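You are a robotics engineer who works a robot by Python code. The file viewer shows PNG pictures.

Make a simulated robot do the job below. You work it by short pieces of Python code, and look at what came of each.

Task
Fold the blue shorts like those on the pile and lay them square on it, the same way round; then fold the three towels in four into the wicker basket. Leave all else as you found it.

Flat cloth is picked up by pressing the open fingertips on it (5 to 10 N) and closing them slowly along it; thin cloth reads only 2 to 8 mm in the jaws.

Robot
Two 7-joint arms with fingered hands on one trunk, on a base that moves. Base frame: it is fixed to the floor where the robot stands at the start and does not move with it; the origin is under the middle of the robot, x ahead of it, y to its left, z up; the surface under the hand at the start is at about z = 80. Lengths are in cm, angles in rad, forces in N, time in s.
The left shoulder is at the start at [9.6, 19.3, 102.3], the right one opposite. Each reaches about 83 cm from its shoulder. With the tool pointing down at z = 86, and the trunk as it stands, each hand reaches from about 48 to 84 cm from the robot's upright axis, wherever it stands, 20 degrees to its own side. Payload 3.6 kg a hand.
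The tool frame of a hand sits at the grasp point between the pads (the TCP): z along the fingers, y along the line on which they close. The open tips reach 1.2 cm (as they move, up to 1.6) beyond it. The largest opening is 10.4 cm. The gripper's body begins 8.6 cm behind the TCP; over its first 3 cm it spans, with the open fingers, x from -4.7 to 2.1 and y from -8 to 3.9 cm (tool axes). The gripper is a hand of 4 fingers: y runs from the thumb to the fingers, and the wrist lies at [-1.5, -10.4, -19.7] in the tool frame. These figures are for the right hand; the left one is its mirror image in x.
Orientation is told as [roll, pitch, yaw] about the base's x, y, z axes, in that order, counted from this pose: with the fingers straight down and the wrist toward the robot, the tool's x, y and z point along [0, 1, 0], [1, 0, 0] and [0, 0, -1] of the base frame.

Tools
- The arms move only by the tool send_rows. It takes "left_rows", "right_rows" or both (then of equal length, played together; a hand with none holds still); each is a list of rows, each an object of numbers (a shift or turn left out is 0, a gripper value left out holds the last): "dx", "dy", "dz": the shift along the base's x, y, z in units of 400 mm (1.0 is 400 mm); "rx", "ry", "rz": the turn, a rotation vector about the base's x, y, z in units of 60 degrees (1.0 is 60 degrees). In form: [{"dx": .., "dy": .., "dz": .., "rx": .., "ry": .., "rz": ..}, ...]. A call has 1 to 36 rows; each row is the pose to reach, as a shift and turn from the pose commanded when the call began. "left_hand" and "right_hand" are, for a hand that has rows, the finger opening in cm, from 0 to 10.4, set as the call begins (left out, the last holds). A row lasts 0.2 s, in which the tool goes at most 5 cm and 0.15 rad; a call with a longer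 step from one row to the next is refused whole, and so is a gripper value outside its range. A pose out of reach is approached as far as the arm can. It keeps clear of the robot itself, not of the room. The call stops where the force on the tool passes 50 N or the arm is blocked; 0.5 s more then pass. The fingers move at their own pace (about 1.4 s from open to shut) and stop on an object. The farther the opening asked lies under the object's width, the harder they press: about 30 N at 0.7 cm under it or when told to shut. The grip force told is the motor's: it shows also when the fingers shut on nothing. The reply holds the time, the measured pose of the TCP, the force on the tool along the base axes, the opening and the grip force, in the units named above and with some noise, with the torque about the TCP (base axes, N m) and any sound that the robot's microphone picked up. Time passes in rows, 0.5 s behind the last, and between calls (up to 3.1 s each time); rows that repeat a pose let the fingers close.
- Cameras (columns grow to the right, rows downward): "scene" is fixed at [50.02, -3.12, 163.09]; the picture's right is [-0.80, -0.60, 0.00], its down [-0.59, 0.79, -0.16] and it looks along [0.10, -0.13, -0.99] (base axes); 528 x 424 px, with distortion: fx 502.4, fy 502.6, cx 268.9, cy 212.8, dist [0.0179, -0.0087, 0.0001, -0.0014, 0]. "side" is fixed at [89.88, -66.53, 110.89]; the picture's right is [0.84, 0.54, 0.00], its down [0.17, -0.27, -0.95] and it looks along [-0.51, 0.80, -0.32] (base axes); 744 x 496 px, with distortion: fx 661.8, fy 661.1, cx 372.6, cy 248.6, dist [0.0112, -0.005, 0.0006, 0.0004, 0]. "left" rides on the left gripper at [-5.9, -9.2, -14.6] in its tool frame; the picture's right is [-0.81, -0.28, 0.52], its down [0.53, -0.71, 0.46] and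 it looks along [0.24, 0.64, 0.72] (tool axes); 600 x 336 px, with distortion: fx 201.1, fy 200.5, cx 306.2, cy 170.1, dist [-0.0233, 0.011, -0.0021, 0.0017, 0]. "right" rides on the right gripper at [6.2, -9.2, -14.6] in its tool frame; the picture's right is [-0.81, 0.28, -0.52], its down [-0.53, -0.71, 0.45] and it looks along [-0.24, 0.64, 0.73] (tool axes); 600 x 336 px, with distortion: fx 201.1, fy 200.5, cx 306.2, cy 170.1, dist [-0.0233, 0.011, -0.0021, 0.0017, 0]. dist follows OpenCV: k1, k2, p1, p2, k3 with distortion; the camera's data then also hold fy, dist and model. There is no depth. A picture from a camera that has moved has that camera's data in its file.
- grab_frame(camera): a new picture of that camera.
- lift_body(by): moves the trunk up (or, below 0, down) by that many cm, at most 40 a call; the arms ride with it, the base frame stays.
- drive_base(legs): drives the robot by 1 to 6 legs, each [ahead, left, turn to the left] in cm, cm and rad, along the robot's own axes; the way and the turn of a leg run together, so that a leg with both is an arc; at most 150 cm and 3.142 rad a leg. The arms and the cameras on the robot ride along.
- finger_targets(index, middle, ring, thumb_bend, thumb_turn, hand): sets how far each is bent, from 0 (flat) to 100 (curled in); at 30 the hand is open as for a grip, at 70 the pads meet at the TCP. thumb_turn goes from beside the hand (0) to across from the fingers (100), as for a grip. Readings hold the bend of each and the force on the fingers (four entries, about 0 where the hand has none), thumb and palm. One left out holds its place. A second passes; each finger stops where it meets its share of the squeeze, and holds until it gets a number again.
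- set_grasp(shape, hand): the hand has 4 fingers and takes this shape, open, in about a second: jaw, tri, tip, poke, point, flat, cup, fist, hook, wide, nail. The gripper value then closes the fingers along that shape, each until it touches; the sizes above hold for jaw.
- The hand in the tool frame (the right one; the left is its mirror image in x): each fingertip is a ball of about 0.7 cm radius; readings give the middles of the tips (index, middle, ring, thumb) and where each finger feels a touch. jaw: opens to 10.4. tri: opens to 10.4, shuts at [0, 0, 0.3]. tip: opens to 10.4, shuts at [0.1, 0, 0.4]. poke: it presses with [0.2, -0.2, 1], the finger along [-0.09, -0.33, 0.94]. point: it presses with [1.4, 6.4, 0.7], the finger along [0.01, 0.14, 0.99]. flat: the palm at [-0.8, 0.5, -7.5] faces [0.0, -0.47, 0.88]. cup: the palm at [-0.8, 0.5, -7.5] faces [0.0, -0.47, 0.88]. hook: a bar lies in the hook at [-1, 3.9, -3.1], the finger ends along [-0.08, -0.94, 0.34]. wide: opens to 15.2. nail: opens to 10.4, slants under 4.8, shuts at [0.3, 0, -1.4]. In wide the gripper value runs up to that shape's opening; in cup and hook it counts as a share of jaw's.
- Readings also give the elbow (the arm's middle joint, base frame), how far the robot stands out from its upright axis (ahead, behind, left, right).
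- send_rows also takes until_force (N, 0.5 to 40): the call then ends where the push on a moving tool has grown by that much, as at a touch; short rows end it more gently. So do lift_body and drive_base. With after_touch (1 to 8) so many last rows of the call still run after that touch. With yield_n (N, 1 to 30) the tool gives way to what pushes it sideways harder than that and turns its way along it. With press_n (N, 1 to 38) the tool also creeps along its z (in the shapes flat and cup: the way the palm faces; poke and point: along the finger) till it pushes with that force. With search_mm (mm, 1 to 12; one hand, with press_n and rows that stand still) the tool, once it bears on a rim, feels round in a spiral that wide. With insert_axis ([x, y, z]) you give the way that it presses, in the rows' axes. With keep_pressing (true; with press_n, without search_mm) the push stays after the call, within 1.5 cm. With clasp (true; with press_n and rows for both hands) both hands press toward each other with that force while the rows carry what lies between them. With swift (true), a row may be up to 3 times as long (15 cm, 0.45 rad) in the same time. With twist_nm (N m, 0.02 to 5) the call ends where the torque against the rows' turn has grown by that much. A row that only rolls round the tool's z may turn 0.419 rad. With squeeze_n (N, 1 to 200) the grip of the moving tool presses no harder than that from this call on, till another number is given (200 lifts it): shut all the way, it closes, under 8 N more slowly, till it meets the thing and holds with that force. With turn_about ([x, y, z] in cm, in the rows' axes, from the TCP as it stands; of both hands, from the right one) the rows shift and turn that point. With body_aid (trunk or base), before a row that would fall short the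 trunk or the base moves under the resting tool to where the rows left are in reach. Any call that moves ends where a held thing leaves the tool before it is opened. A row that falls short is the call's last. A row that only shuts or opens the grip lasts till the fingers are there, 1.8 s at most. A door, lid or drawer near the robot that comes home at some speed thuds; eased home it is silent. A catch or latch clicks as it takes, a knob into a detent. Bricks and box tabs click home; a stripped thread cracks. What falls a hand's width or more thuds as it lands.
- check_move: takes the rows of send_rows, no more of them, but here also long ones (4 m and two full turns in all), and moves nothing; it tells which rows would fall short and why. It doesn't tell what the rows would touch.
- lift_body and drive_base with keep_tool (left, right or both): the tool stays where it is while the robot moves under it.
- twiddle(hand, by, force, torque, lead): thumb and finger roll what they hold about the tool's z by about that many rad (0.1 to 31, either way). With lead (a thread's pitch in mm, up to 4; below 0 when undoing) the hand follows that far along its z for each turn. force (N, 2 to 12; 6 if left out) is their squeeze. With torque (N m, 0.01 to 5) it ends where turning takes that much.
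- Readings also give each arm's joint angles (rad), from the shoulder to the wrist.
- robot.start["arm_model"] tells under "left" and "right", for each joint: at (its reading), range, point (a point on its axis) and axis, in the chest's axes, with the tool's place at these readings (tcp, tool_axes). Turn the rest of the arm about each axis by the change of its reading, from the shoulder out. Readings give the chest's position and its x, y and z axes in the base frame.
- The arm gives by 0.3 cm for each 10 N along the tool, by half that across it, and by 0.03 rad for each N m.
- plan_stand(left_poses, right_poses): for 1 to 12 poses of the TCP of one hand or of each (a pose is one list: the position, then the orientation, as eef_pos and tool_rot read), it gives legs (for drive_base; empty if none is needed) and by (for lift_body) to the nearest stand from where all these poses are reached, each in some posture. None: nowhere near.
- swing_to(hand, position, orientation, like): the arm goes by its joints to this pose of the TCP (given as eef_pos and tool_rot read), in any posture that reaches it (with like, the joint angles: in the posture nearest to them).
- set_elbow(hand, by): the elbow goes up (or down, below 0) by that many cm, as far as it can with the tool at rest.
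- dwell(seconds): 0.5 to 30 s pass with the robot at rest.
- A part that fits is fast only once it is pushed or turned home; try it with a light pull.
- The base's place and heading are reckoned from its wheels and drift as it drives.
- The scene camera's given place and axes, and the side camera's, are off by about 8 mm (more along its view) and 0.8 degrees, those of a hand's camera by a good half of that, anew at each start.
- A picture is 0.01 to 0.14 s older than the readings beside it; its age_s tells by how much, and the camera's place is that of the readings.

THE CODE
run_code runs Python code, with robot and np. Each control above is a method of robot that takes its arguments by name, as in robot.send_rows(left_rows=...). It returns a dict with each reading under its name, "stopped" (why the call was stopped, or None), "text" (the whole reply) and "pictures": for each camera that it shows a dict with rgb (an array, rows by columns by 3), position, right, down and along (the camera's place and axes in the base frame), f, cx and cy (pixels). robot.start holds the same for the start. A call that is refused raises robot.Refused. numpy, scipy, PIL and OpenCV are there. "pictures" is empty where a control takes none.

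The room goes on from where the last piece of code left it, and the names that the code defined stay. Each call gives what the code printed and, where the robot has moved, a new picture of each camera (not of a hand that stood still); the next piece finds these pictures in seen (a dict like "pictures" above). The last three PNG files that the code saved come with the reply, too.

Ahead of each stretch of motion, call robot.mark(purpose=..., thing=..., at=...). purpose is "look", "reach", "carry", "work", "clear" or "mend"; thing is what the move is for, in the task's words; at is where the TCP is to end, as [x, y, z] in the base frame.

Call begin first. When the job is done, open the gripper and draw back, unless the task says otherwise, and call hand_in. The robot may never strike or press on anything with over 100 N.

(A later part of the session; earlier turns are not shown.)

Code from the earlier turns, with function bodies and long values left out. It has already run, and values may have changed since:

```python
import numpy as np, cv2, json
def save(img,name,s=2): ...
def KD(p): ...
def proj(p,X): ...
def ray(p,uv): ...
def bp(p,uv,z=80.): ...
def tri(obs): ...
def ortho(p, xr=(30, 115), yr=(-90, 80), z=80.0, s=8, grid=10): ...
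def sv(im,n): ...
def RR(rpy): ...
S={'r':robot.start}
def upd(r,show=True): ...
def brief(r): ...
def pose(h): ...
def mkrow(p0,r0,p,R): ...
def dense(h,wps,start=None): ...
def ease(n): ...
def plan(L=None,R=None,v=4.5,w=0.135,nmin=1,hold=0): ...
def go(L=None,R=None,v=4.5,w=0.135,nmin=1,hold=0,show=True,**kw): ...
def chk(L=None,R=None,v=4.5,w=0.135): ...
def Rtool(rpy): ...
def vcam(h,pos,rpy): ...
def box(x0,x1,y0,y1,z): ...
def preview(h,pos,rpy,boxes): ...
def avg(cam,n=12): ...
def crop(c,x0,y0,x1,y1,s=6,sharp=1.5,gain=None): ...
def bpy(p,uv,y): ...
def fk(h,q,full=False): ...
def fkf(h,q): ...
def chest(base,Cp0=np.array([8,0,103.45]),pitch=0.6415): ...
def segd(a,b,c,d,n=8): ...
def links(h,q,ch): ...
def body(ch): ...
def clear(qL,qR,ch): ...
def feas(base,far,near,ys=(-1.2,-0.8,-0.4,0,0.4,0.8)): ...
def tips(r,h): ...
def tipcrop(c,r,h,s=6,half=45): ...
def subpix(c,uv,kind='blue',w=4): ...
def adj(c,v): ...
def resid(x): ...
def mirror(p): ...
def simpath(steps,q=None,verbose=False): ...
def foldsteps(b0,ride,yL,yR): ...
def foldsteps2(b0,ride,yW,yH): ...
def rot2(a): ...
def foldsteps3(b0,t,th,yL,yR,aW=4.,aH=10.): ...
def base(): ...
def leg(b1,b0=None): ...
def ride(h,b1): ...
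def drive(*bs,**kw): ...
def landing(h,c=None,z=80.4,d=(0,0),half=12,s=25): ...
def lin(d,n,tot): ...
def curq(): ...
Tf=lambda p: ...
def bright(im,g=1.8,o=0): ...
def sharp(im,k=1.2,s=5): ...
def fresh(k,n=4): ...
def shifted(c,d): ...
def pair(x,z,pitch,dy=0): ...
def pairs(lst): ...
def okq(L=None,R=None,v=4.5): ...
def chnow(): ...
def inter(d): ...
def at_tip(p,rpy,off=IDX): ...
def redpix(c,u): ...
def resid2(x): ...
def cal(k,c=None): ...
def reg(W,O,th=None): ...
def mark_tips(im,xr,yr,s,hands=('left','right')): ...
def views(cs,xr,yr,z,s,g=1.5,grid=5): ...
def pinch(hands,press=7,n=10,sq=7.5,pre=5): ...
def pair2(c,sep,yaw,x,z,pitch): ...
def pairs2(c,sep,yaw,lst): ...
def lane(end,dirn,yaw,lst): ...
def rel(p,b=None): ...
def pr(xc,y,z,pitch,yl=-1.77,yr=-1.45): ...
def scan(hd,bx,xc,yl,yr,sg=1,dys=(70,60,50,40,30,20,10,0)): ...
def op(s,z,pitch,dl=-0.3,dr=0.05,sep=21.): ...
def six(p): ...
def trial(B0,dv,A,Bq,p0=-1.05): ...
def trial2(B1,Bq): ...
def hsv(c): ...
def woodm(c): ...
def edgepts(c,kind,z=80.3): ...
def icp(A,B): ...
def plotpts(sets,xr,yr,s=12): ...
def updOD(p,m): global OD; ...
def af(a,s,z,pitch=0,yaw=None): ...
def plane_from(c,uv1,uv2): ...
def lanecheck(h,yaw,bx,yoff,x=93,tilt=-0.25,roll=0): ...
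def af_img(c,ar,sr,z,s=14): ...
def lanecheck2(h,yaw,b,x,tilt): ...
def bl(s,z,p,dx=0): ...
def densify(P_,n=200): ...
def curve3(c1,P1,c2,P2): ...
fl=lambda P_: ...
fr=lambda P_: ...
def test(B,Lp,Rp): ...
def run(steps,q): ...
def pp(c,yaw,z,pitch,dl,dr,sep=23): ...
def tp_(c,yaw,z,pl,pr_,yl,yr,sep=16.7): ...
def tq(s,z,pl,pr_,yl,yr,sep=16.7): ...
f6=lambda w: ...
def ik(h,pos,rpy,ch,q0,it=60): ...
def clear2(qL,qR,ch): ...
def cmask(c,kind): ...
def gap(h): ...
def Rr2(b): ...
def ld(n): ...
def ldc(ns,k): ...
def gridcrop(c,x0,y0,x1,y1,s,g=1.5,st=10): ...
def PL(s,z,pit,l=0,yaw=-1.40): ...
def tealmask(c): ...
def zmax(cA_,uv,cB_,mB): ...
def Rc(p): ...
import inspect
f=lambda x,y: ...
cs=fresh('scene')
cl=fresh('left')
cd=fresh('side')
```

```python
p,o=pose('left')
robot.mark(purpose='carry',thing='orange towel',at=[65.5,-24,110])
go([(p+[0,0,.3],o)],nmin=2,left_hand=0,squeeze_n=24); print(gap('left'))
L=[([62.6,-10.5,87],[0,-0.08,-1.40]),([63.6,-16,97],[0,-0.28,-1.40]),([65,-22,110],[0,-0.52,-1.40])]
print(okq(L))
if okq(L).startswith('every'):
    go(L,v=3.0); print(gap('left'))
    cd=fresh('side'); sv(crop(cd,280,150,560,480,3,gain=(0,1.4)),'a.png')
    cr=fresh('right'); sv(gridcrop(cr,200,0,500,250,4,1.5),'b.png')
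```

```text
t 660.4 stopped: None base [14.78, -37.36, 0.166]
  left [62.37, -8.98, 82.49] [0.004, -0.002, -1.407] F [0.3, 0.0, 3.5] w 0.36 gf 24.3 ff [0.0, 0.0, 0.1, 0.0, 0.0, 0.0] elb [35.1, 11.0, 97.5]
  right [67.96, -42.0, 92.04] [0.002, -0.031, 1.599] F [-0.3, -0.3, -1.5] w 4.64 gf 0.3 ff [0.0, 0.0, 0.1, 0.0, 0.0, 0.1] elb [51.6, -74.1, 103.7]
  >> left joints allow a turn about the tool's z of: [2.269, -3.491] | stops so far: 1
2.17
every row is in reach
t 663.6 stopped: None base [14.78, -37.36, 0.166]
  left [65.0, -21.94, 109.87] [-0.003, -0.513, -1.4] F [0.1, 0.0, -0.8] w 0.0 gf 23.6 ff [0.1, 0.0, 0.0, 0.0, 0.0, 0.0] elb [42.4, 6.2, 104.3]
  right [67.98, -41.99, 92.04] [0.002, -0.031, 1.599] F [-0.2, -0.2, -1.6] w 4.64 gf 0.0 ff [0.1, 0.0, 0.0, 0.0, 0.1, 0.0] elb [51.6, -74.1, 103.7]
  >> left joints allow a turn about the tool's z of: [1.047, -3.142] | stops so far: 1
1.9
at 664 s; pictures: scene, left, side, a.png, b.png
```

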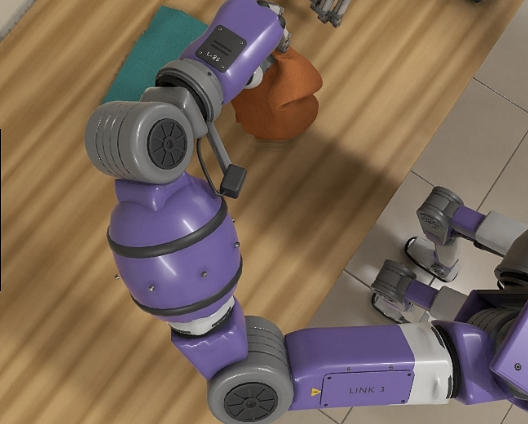

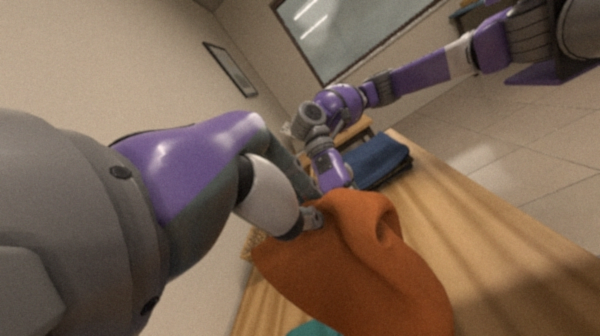

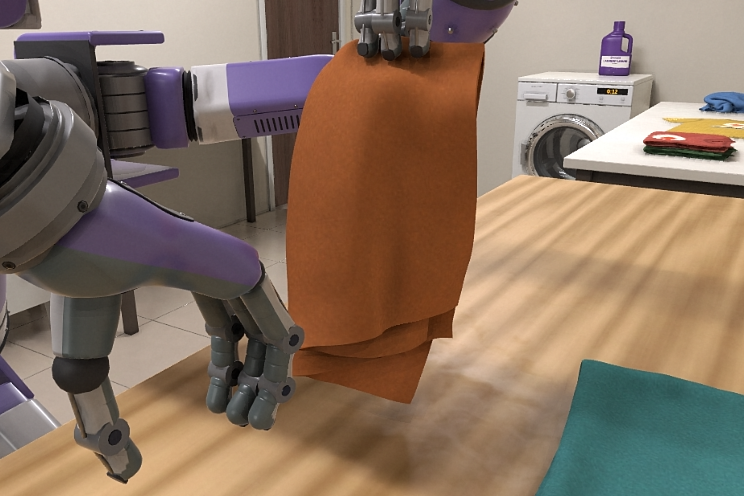

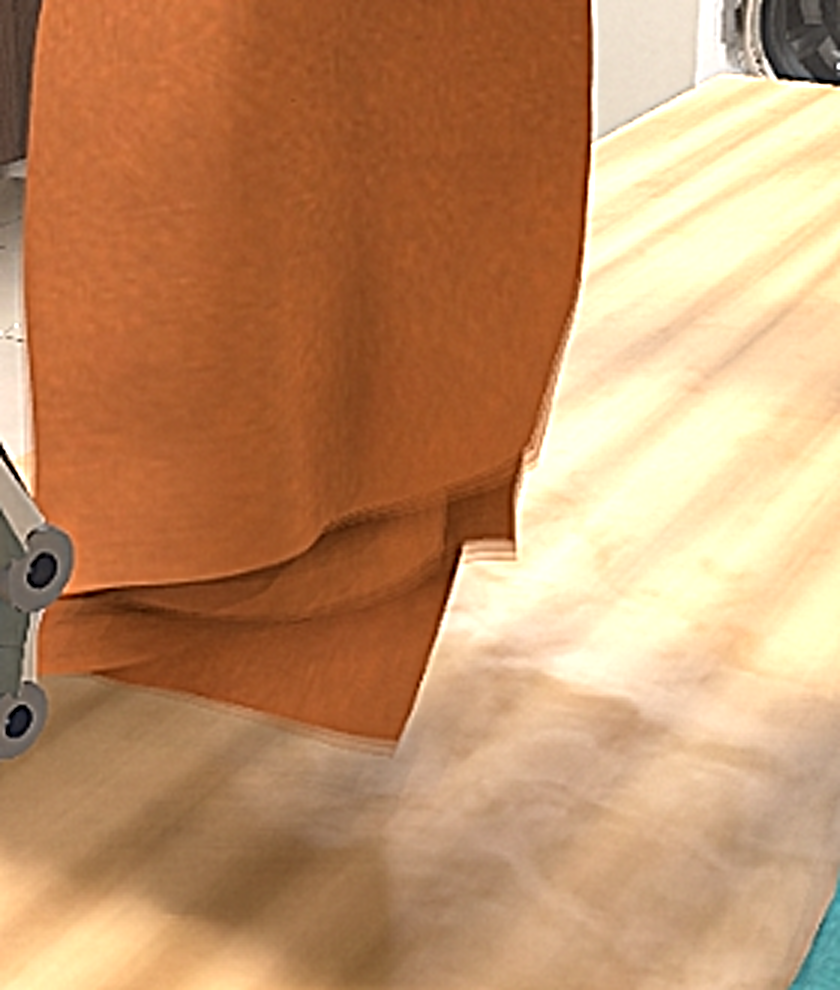

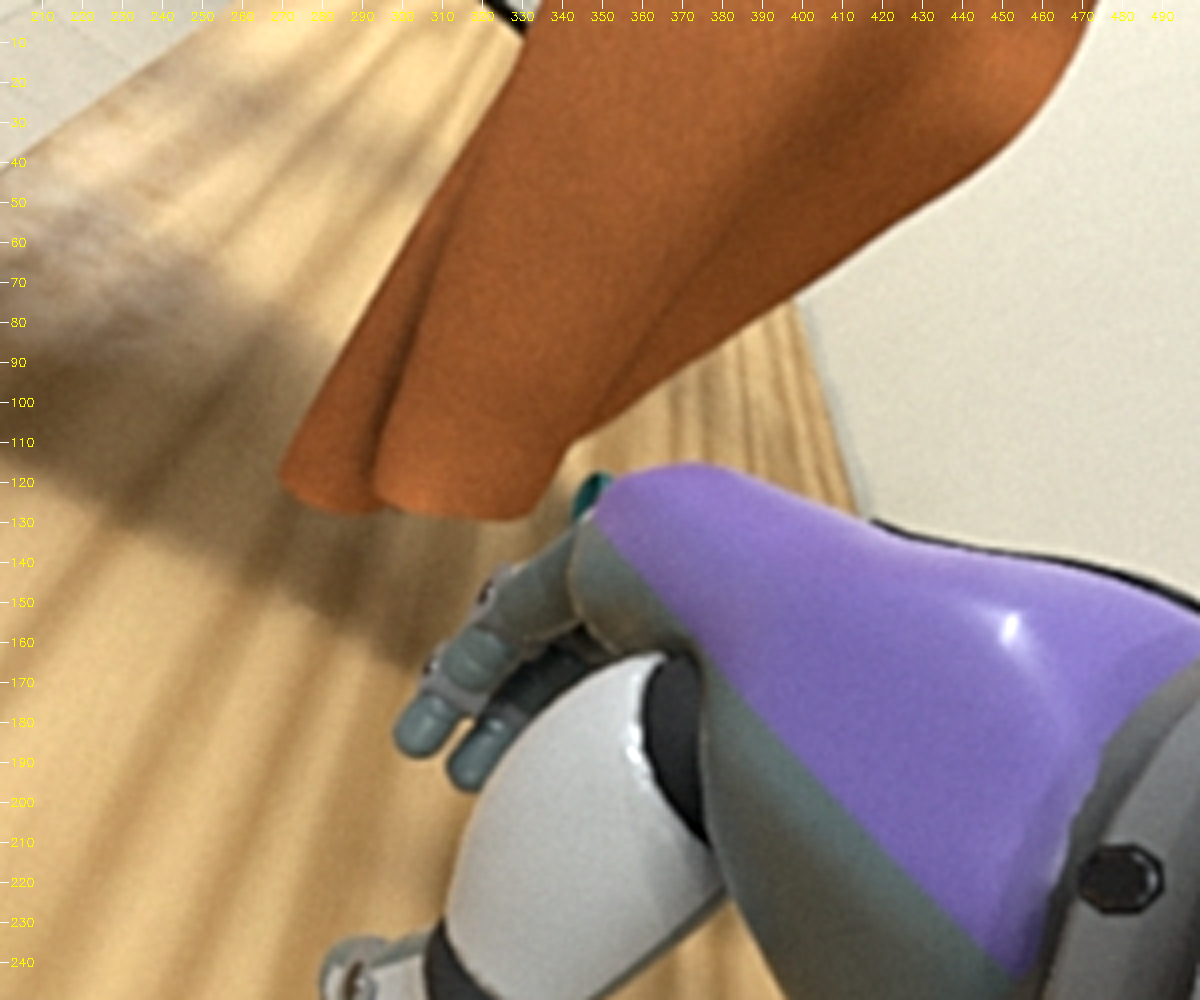

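```python
cd=fresh('side'); cl=fresh('left'); cr=fresh('right'); cs=fresh('scene')
sv(gridcrop(cd,270,0,510,420,3,1.5),'a.png')
sv(gridcrop(cl,220,140,480,336,4,1.7),'b.png')
sv(gridcrop(cs,210,20,350,160,7,1.4),'c.png')
```

```text
at 667 s; pictures: a.png, b.png, c.png
```

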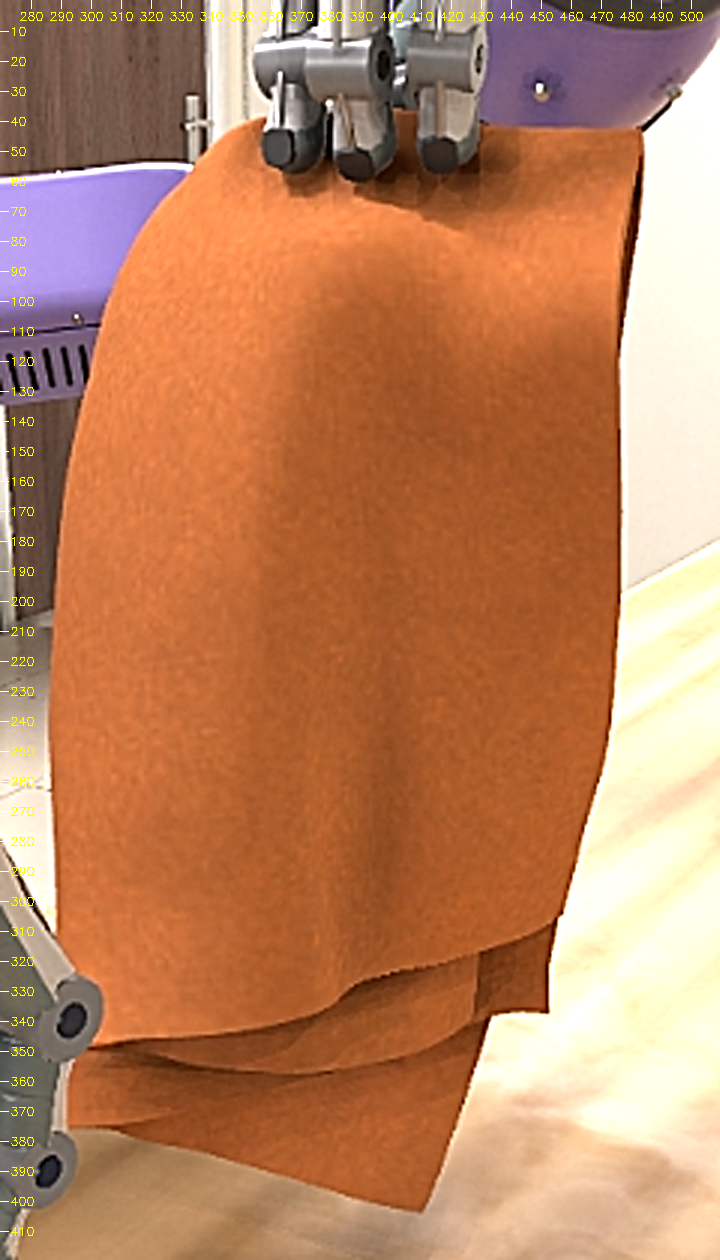

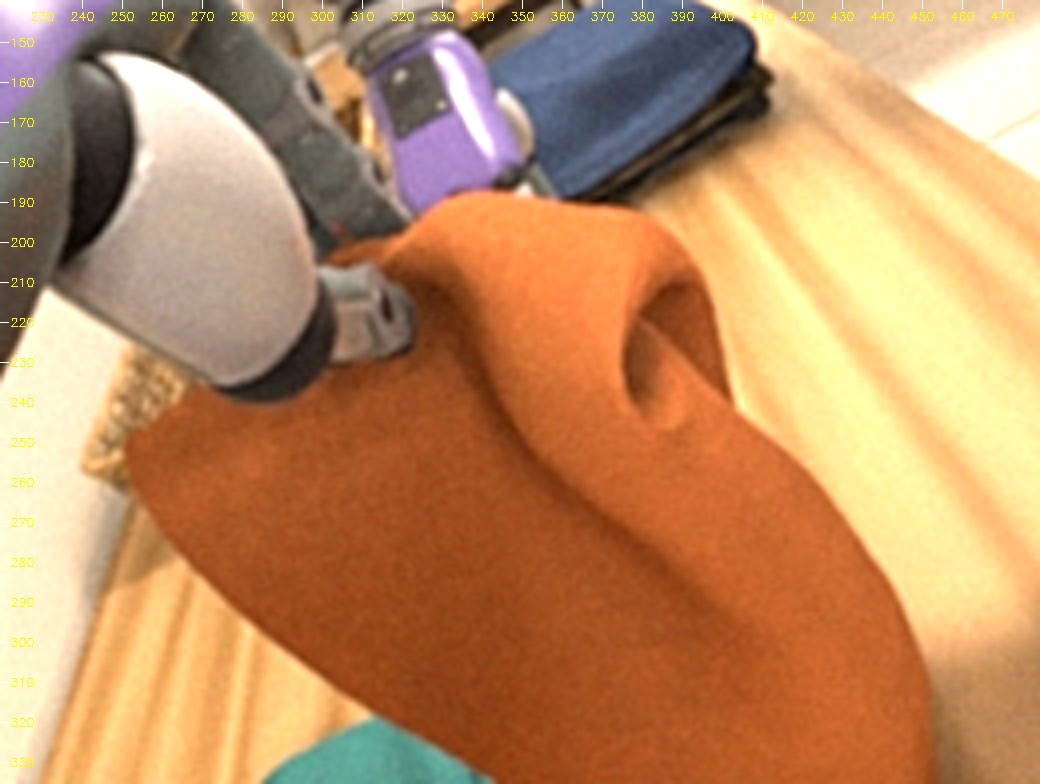

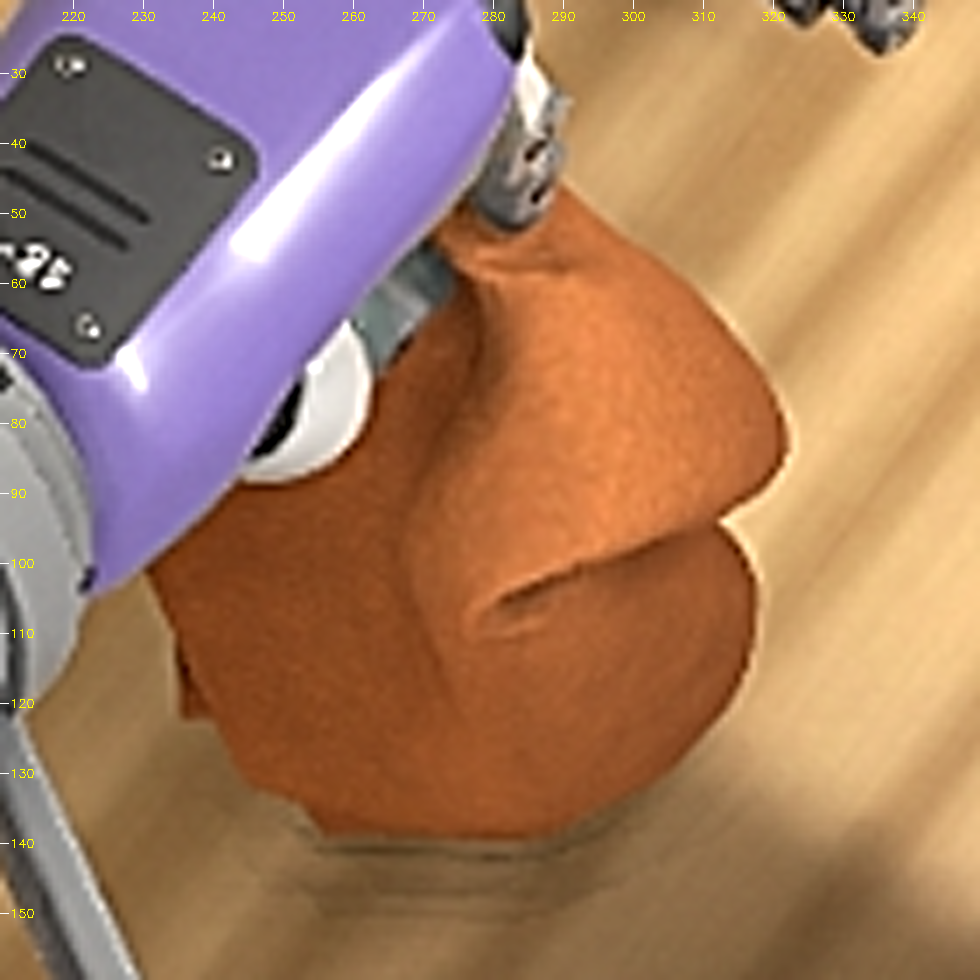

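```python
def aty(c,uv,y):
    d=ray(c,np.array([uv],float))[0]; t=(y-c['position'][1])/d[1]; return (c['position']+d*t).round(1)
for n,uv in [('top outer far',(457,304)),('top mid',(380,333)),('top near',(295,349)),('top inner far',(428,340)),('C',(452,337)),('D',(411,404)),('low near',(293,374))]:
    print(n,[aty(cd,uv,y).tolist() for y in(-28,-24,-20,-16,-12)])
# right cam
for n,ud,ur in [('top near',(292,350),(294,123)),('low near',(293,374),(269,119)),('top mid',(380,333),(332,127))]:
    print(n,tri([(cd,np.array([ud],float)),(cr,np.array([ur],float))]))
print(tri([(cd,np.array([(452,337)],float)),(cs,np.array([(236,122)],float))]))
print(tri([(cd,np.array([(457,304)],float)),(cs,np.array([(236,122)],float))]))
print(tri([(cd,np.array([(411,404)],float)),(cs,np.array([(236,122)],float))]))
sv(gridcrop(cr,240,0,520,200,4,1.5),'a.png')
```

```text
top outer far [[75.5, -28.0, 95.8], [73.1, -24.0, 93.8], [70.8, -20.0, 91.8], [68.5, -16.0, 89.8], [66.2, -12.0, 87.8]]
top mid [[69.9, -28.0, 92.2], [66.8, -24.0, 89.8], [63.8, -20.0, 87.4], [60.7, -16.0, 84.9], [57.7, -12.0, 82.5]]
top near [[62.1, -28.0, 88.6], [58.0, -24.0, 85.7], [54.0, -20.0, 82.8], [49.9, -16.0, 79.9], [45.8, -12.0, 77.0]]
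top inner far [[73.6, -28.0, 92.9], [71.0, -24.0, 90.5], [68.4, -20.0, 88.2], [65.8, -16.0, 85.8], [63.3, -12.0, 83.4]]
C [[75.2, -28.0, 93.6], [72.9, -24.0, 91.3], [70.5, -20.0, 89.0], [68.2, -16.0, 86.8], [65.8, -12.0, 84.5]]
D [[72.4, -28.0, 88.0], [69.7, -24.0, 85.0], [67.0, -20.0, 82.0], [64.2, -16.0, 79.0], [61.5, -12.0, 76.0]]
low near [[61.8, -28.0, 86.5], [57.7, -24.0, 83.3], [53.6, -20.0, 80.1], [49.4, -16.0, 76.9], [45.3, -12.0, 73.7]]
top near (array([ 63.50424107, -29.69267681,  89.68703508]), [array([[-0.,  0.]]), array([[ 0., -0.]])])
low near (array([ 60.27454472, -26.62194521,  85.22571186]), [array([[-0.6,  1.2]]), array([[ 0.4, -0.5]])])
top mid (array([ 68.40382931, -26.19836086,  90.84744802]), [array([[-1.2,  3.5]]), array([[ 1.1, -1.4]])])
(array([ 69.05423704, -17.64420701,  87.6815835 ]), [array([[-0.8,  0. ]]), array([[-0.4, -0.1]])])
(array([ 68.61294283, -16.93167321,  90.12805598]), [array([[-4.7,  0.3]]), array([[-2.4, -0.5]])])
(array([ 68.96296243, -19.82149385,  82.80382965]), [array([[22.4, -1.7]]), array([[10.5,  1.2]])])
at 667 s; pictures: a.png
```

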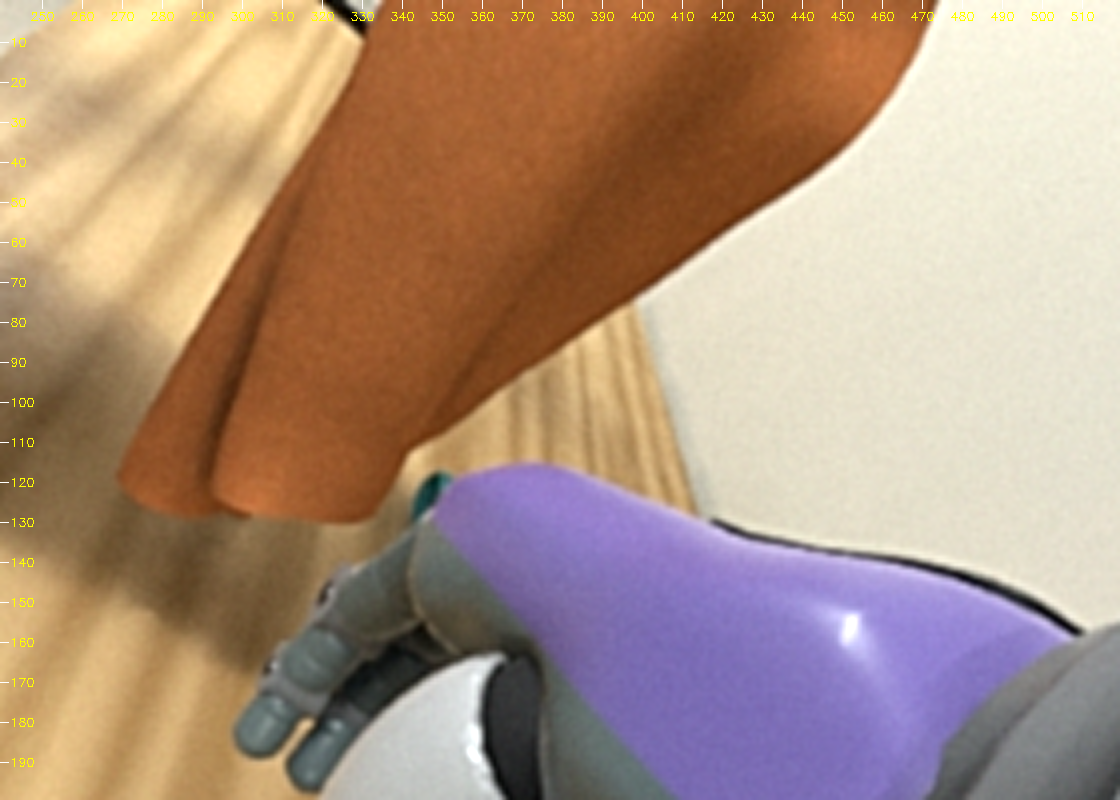

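```python
robot.mark(purpose='mend',thing='orange towel',at=[62.8,-10,102.5])
L=[([64.4,-19,106],[0,-0.46,-1.40]),([63.6,-14.5,103.3],[0,-0.42,-1.40]),([62.8,-10,102.5],[0,-0.40,-1.40])]
print(okq(L))
if okq(L).startswith('every'):
    go(L,v=2.5); print(gap('left'))
    cd=fresh('side'); sv(gridcrop(cd,280,200,520,460,4,1.4),'a.png')
    cr=fresh('right'); sv(gridcrop(cr,220,0,460,200,4,1.5),'b.png')
```

```text
every row is in reach
t 668.7 stopped: None base [14.78, -37.36, 0.166]
  left [62.79, -9.96, 102.5] [-0.004, -0.403, -1.396] F [-0.2, 0.0, -0.8] w 0.0 gf 24.4 ff [0.0, 0.0, 0.0, 0.1, 0.0, 0.0] elb [36.7, 10.4, 101.6]
  right [67.98, -41.99, 92.03] [0.002, -0.031, 1.599] F [-0.4, -0.1, -1.7] w 4.64 gf 0.0 ff [0.1, 0.0, 0.0, 0.0, 0.1, 0.0] elb [51.6, -74.1, 103.8]
  >> left joints allow a turn about the tool's z of: [0.698, -3.665] | stops so far: 1
1.9
at 669 s; pictures: scene, left, side, a.png, b.png
```

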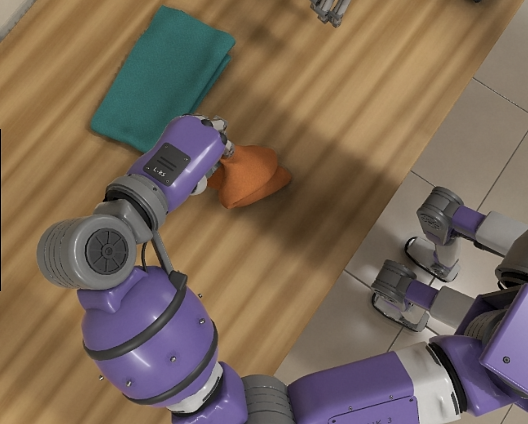

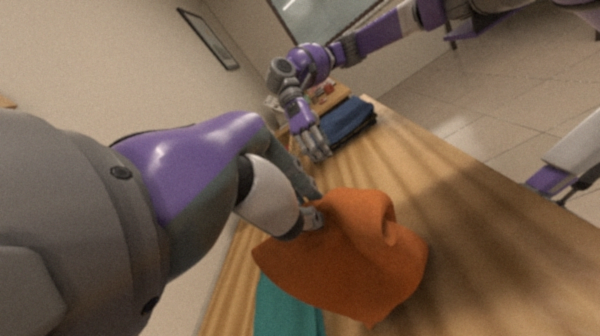

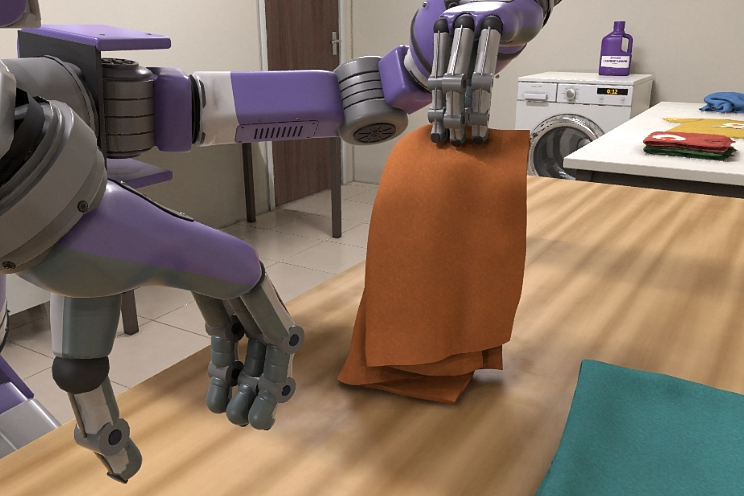

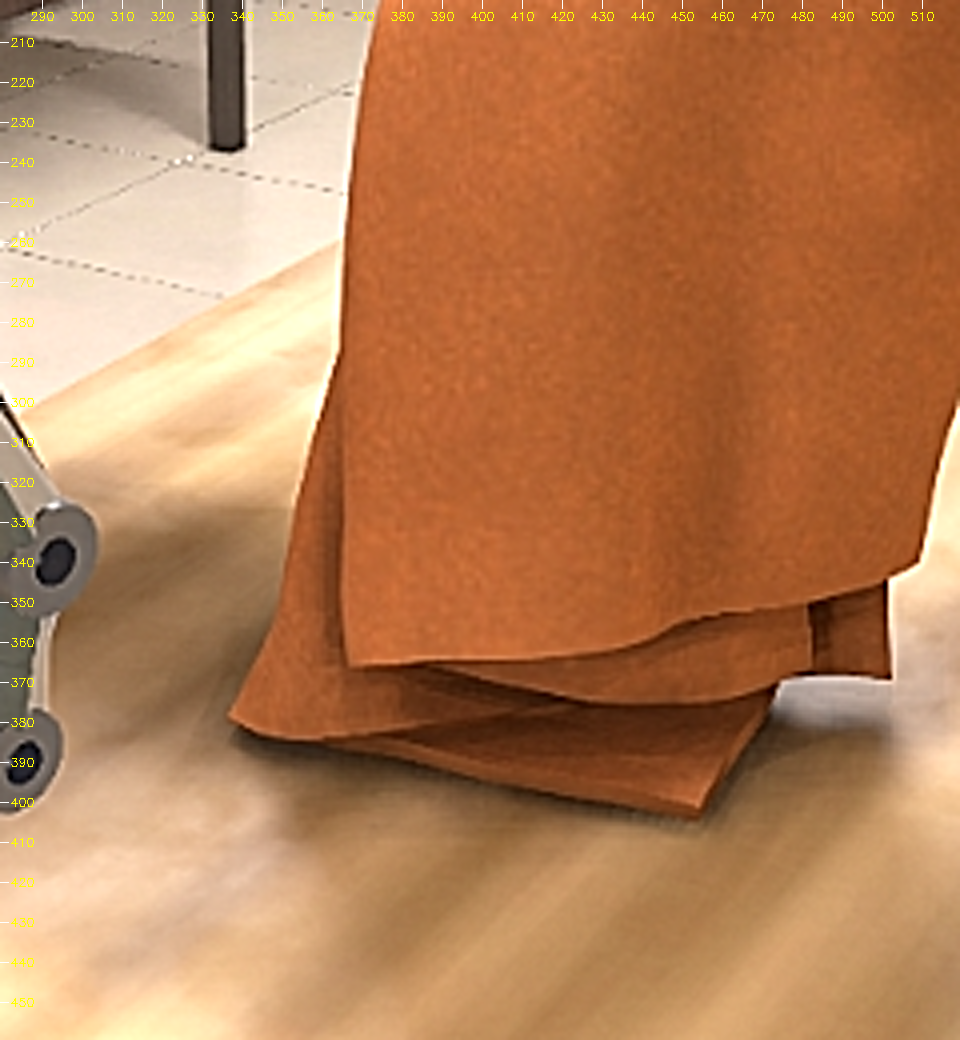

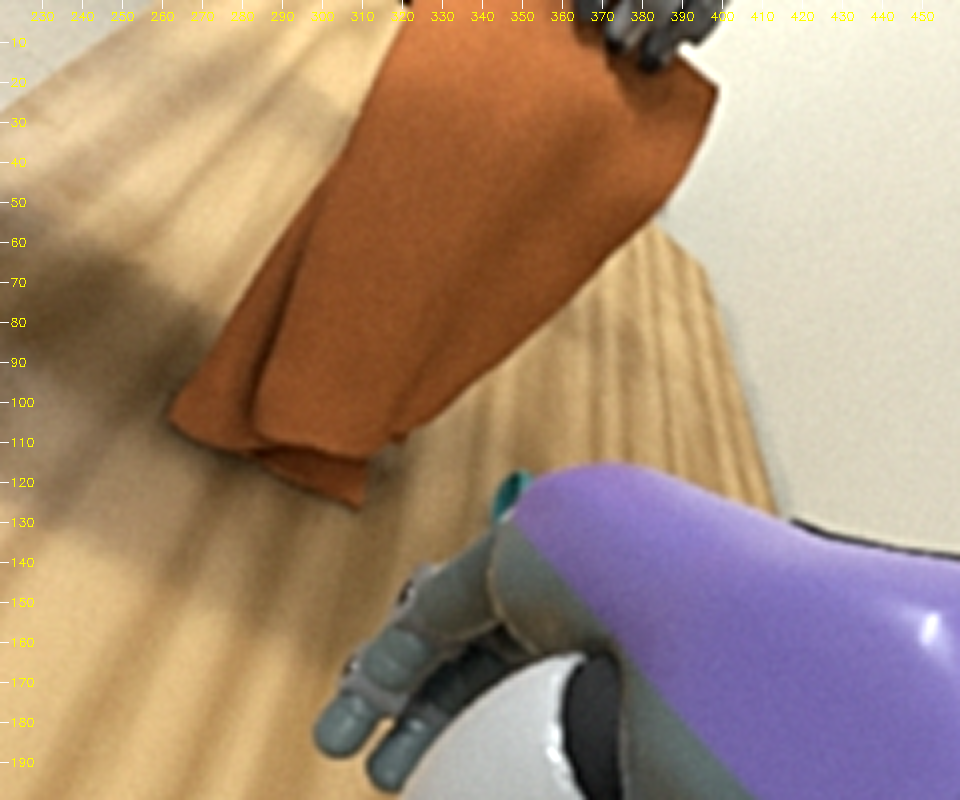

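```python
for n,ud,ur in [('low near',(337,379),(262,104)),('D',(455,403),(310,126)),('C',(502,369),(321,109)),('top near',(367,366),(284,106)),('top far',(509,340),(327,104)),('top mid',(440,360),(308,114)),('top inner',(482,367),(317,110)),('fold far',(529,131),(399,22))]:
    X,e=tri([(cd,np.array([ud],float)),(cr,np.array([ur],float))]); print(n,X.round(1),e)
cl=fresh('left'); cs=fresh('scene')
sv(gridcrop(cl,220,140,480,336,4,1.7),'b.png')
sv(gridcrop(cs,180,110,320,250,7,1.4),'c.png')
```

```text
low near [ 56.9 -17.6  79.6] [array([[-0.2,  0.4]]), array([[ 0.1, -0.2]])]
D [ 67.7 -14.1  79.6] [array([[ 0.5, -1.4]]), array([[-0.4,  0.5]])]
C [68.1 -6.2 79.9] [array([[ 0.8, -3.1]]), array([[-0.7,  1. ]])]
top near [ 60.7 -17.8  82.4] [array([[ 0.2, -0.6]]), array([[-0.2,  0.2]])]
top far [68.5 -6.  82.4] [array([[-0.6,  2.2]]), array([[ 0.6, -0.8]])]
top mid [ 65.6 -13.9  82.4] [array([[-2. ,  5.3]]), array([[ 1.5, -1.9]])]
top inner [67.2 -8.6 80.6] [array([[ 0.4, -1.2]]), array([[-0.3,  0.4]])]
fold far [ 68.8  -5.7 102.5] [array([[ 0. , -0.7]]), array([[-0.2,  0.4]])]
at 669 s; pictures: b.png, c.png
```

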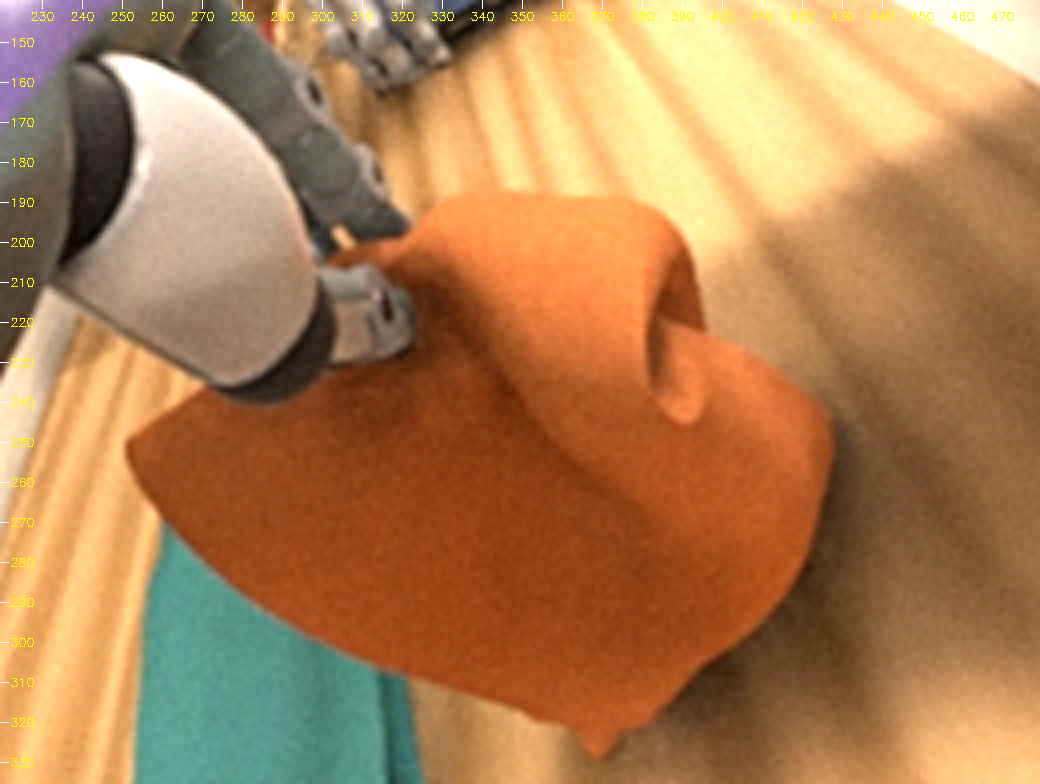

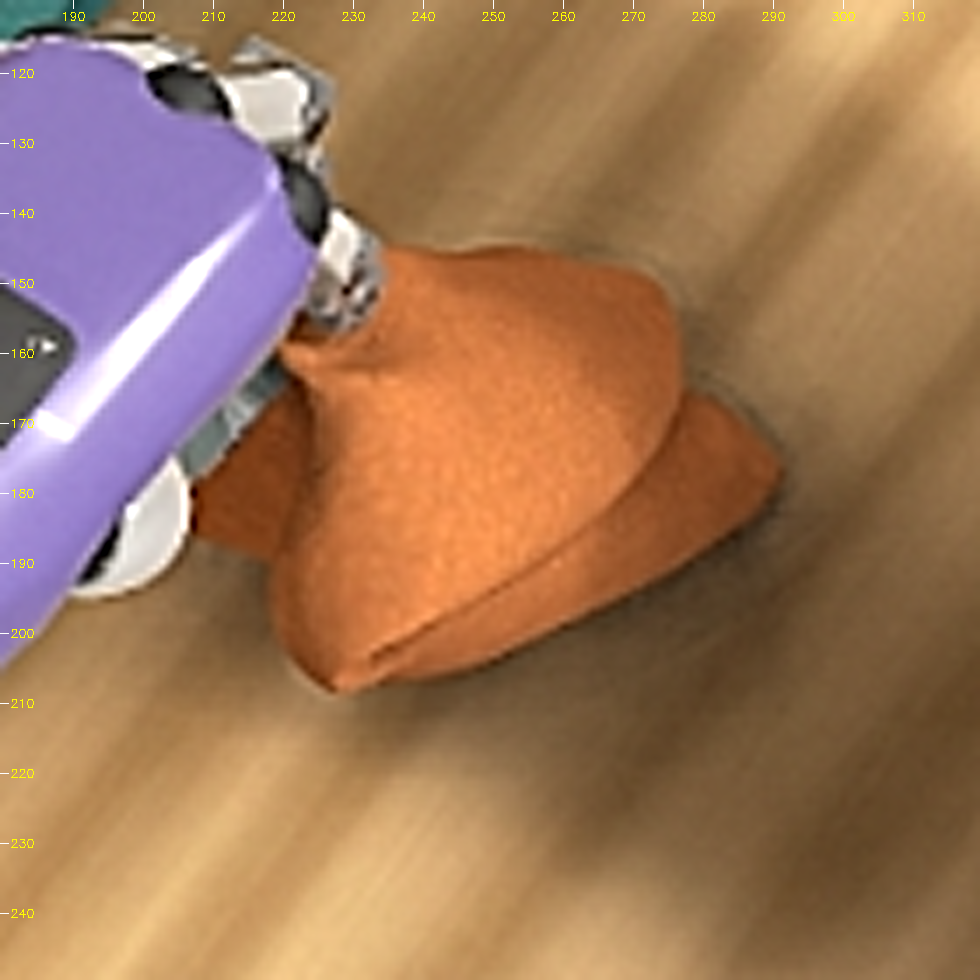

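```python
robot.mark(purpose='mend',thing='orange towel',at=[62.5,-14,103.8])
L=[([62.7,-11,103.8],[0,-0.40,-1.55]),([62.5,-14,103.8],[0,-0.40,-1.95])]
print(okq(L))
if okq(L).startswith('every'):
    go(L,v=2.0,w=0.09); print(gap('left'))
    cd=fresh('side'); sv(gridcrop(cd,280,200,520,460,4,1.4),'a.png')
    cr=fresh('right'); sv(gridcrop(cr,220,0,460,200,4,1.5),'b.png')
```

```text
every row is in reach
t 671.1 stopped: None base [14.78, -37.36, 0.166]
  left [62.48, -14.1, 103.77] [0.002, -0.403, -1.953] F [0.2, 0.1, -0.7] w 0.0 gf 24.0 ff [0.0, 0.1, 0.0, 0.1, 0.0, 0.0] elb [45.0, 3.4, 103.8]
  right [67.99, -42.0, 92.04] [0.002, -0.031, 1.599] F [-0.1, 0.5, -2.2] w 4.64 gf 0.1 ff [0.0, 0.0, 0.1, 0.0, 0.0, 0.2] elb [51.6, -74.1, 103.7]
  >> left joints allow a turn about the tool's z of: [0.175, -3.665] | stops so far: 1
1.8
at 672 s; pictures: scene, left, side, a.png, b.png
```

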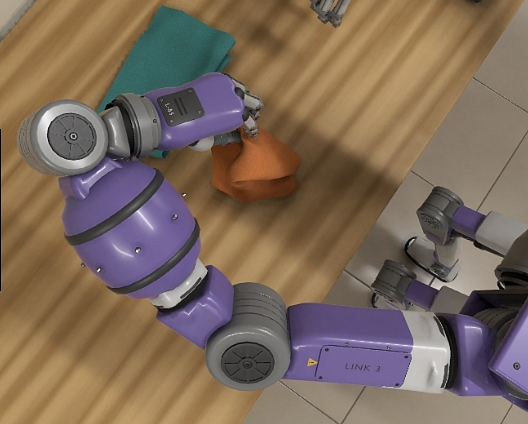

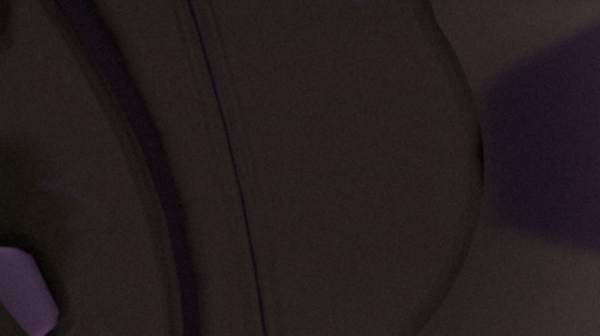

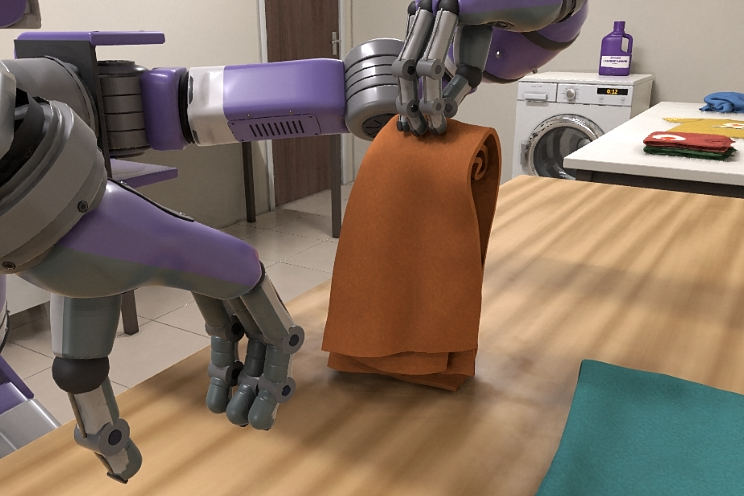

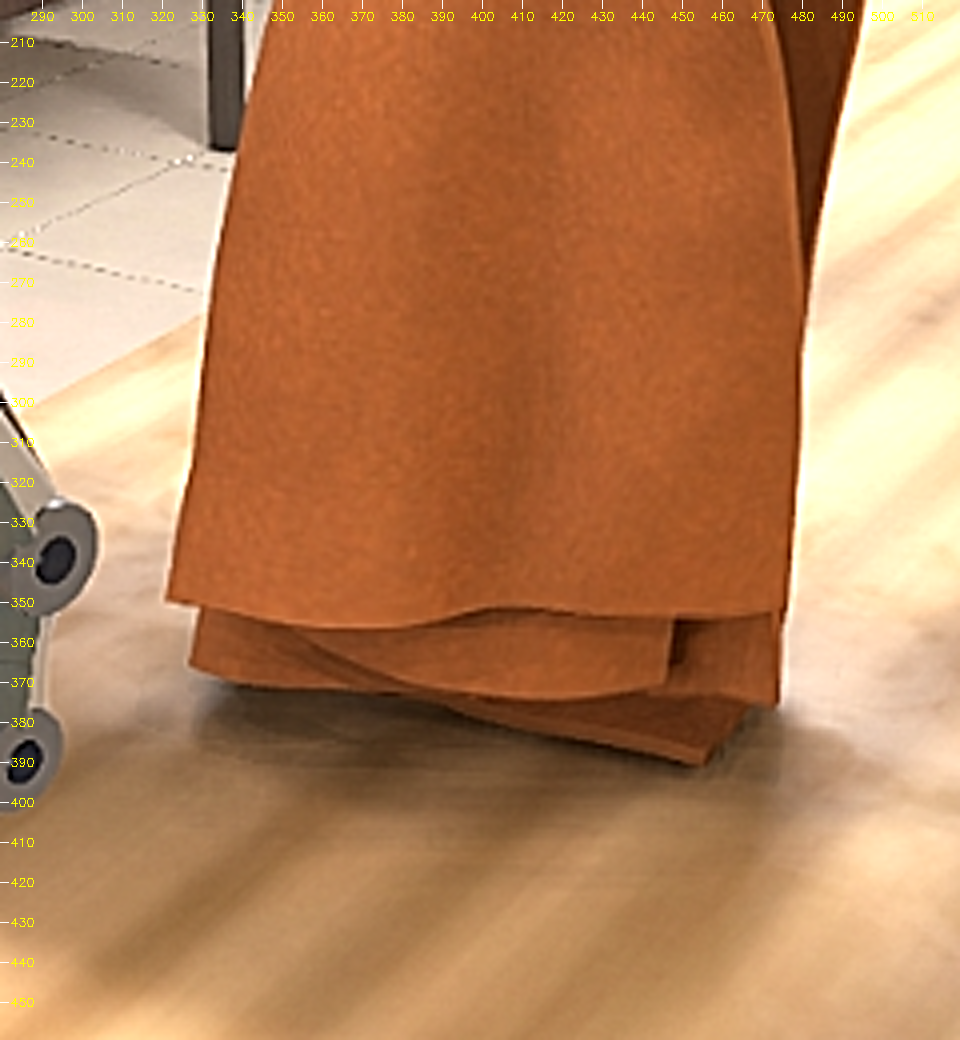

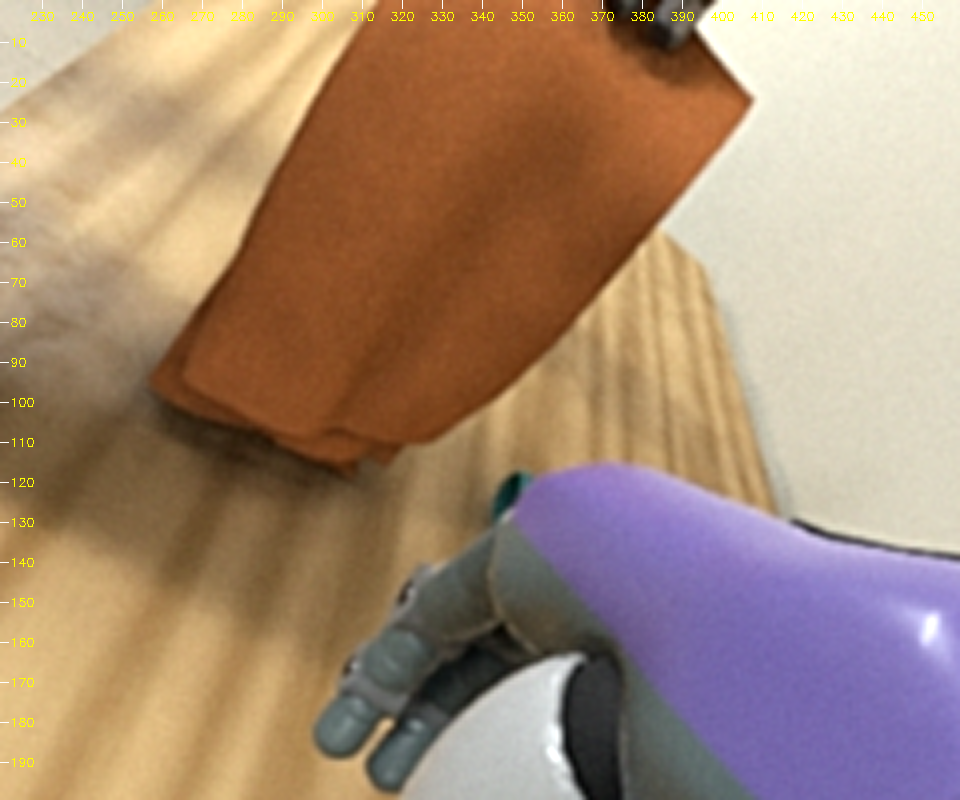

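```python
for n,ud,ur in [('low near',(327,365),(257,96)),('D',(455,390),(308,118)),('C',(474,376),(316,116)),('top near',(321,349),(266,94)),('top far',(476,352),(327,110)),('top mid',(405,351),(301,107)),('top inner',(446,370),(311,112)),('fold far',(494,129),(408,24))]:
    X,e=tri([(cd,np.array([ud],float)),(cr,np.array([ur],float))]); print(n,(X+[0,0,.6]).round(1),e)
sv(gridcrop(cd,400,100,520,220,8,1.5),'a.png')
print(S['r']['left_joint angles'],S['r']['left_torque'])
```

```text
low near [ 55.3 -17.2  80.9] [array([[-0.6,  1.2]]), array([[ 0.4, -0.6]])]
D [ 66.4 -12.   80.1] [array([[ 0.6, -1.8]]), array([[-0.4,  0.6]])]
C [ 67.7 -10.9  81.3] [array([[ 0. , -0.1]]), array([[-0.,  0.]])]
top near [ 57.  -19.8  84.3] [array([[-0.1,  0.3]]), array([[ 0.1, -0.1]])]
top far [ 68.5 -12.2  84.8] [array([[ 0.6, -2.2]]), array([[-0.6,  0.8]])]
top mid [ 63.5 -16.1  84.4] [array([[-0.9,  2.4]]), array([[ 0.7, -1. ]])]
top inner [ 66.  -13.   82.5] [array([[ 0.6, -1.9]]), array([[-0.5,  0.7]])]
fold far [ 69.1 -12.5 104.2] [array([[-0. , -1.6]]), array([[-0.6,  0.9]])]
[2.217, 0.611, -0.937, 1.051, 2.412, -1.986, -1.164] [0.0, 0.02, 0.04]
at 672 s; pictures: a.png
```

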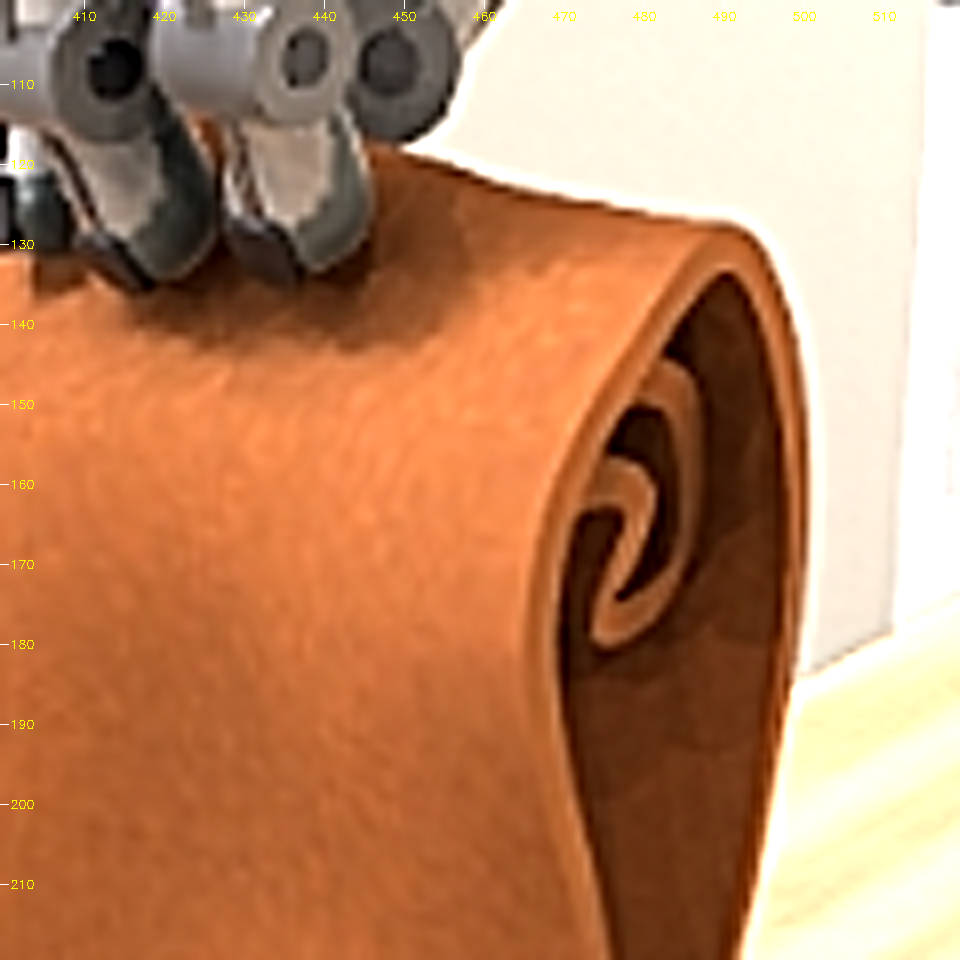

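```python
print(bp(cs,np.array([(345,270),(275,372),(412,172)],float),80).round(1))
robot.mark(purpose='mend',thing='orange towel',at=[60.4,-1,90.3])
L=[([62.2,-12,100.5],[0,-0.38,-1.88]),([61.4,-6.5,95.5],[0,-0.28,-1.70]),([60.4,-1,90.3],[0,-0.12,-1.50])]
print(okq(L+[([59.6,3.6,86.3],[0,0.05,-1.38]),([59.5,4.2,83.5],[0,0.1,-1.38])]))
if okq(L).startswith('every'):
    go(L,v=2.0,w=0.09); print(gap('left'))
    cd=fresh('side'); sv(gridcrop(cd,300,200,560,440,4,1.4),'a.png')
    cr=fresh('right'); sv(gridcrop(cr,220,0,420,160,5,1.5),'b.png')
```

```text
[[ 40.6 -12.8  80. ]
 [ 38.3   6.9  80. ]
 [ 43.  -33.1  80. ]]
every row is in reach
t 675.0 stopped: None base [14.78, -37.36, 0.166]
  left [60.41, -0.97, 90.3] [0.0, -0.115, -1.501] F [-0.2, -0.1, -0.6] w 0.0 gf 24.2 ff [0.0, 0.0, 0.1, 0.0, 0.0, 0.0] elb [33.7, 11.9, 99.3]
  right [67.98, -41.99, 92.03] [0.002, -0.031, 1.599] F [-0.1, 0.0, -1.4] w 4.64 gf 0.1 ff [0.0, 0.1, 0.0, 0.0, 0.0, 0.0] elb [51.6, -74.1, 103.7]
  >> left joints allow a turn about the tool's z of: [1.745, -4.189] | stops so far: 1
1.87
at 675 s; pictures: scene, left, side, a.png, b.png
```

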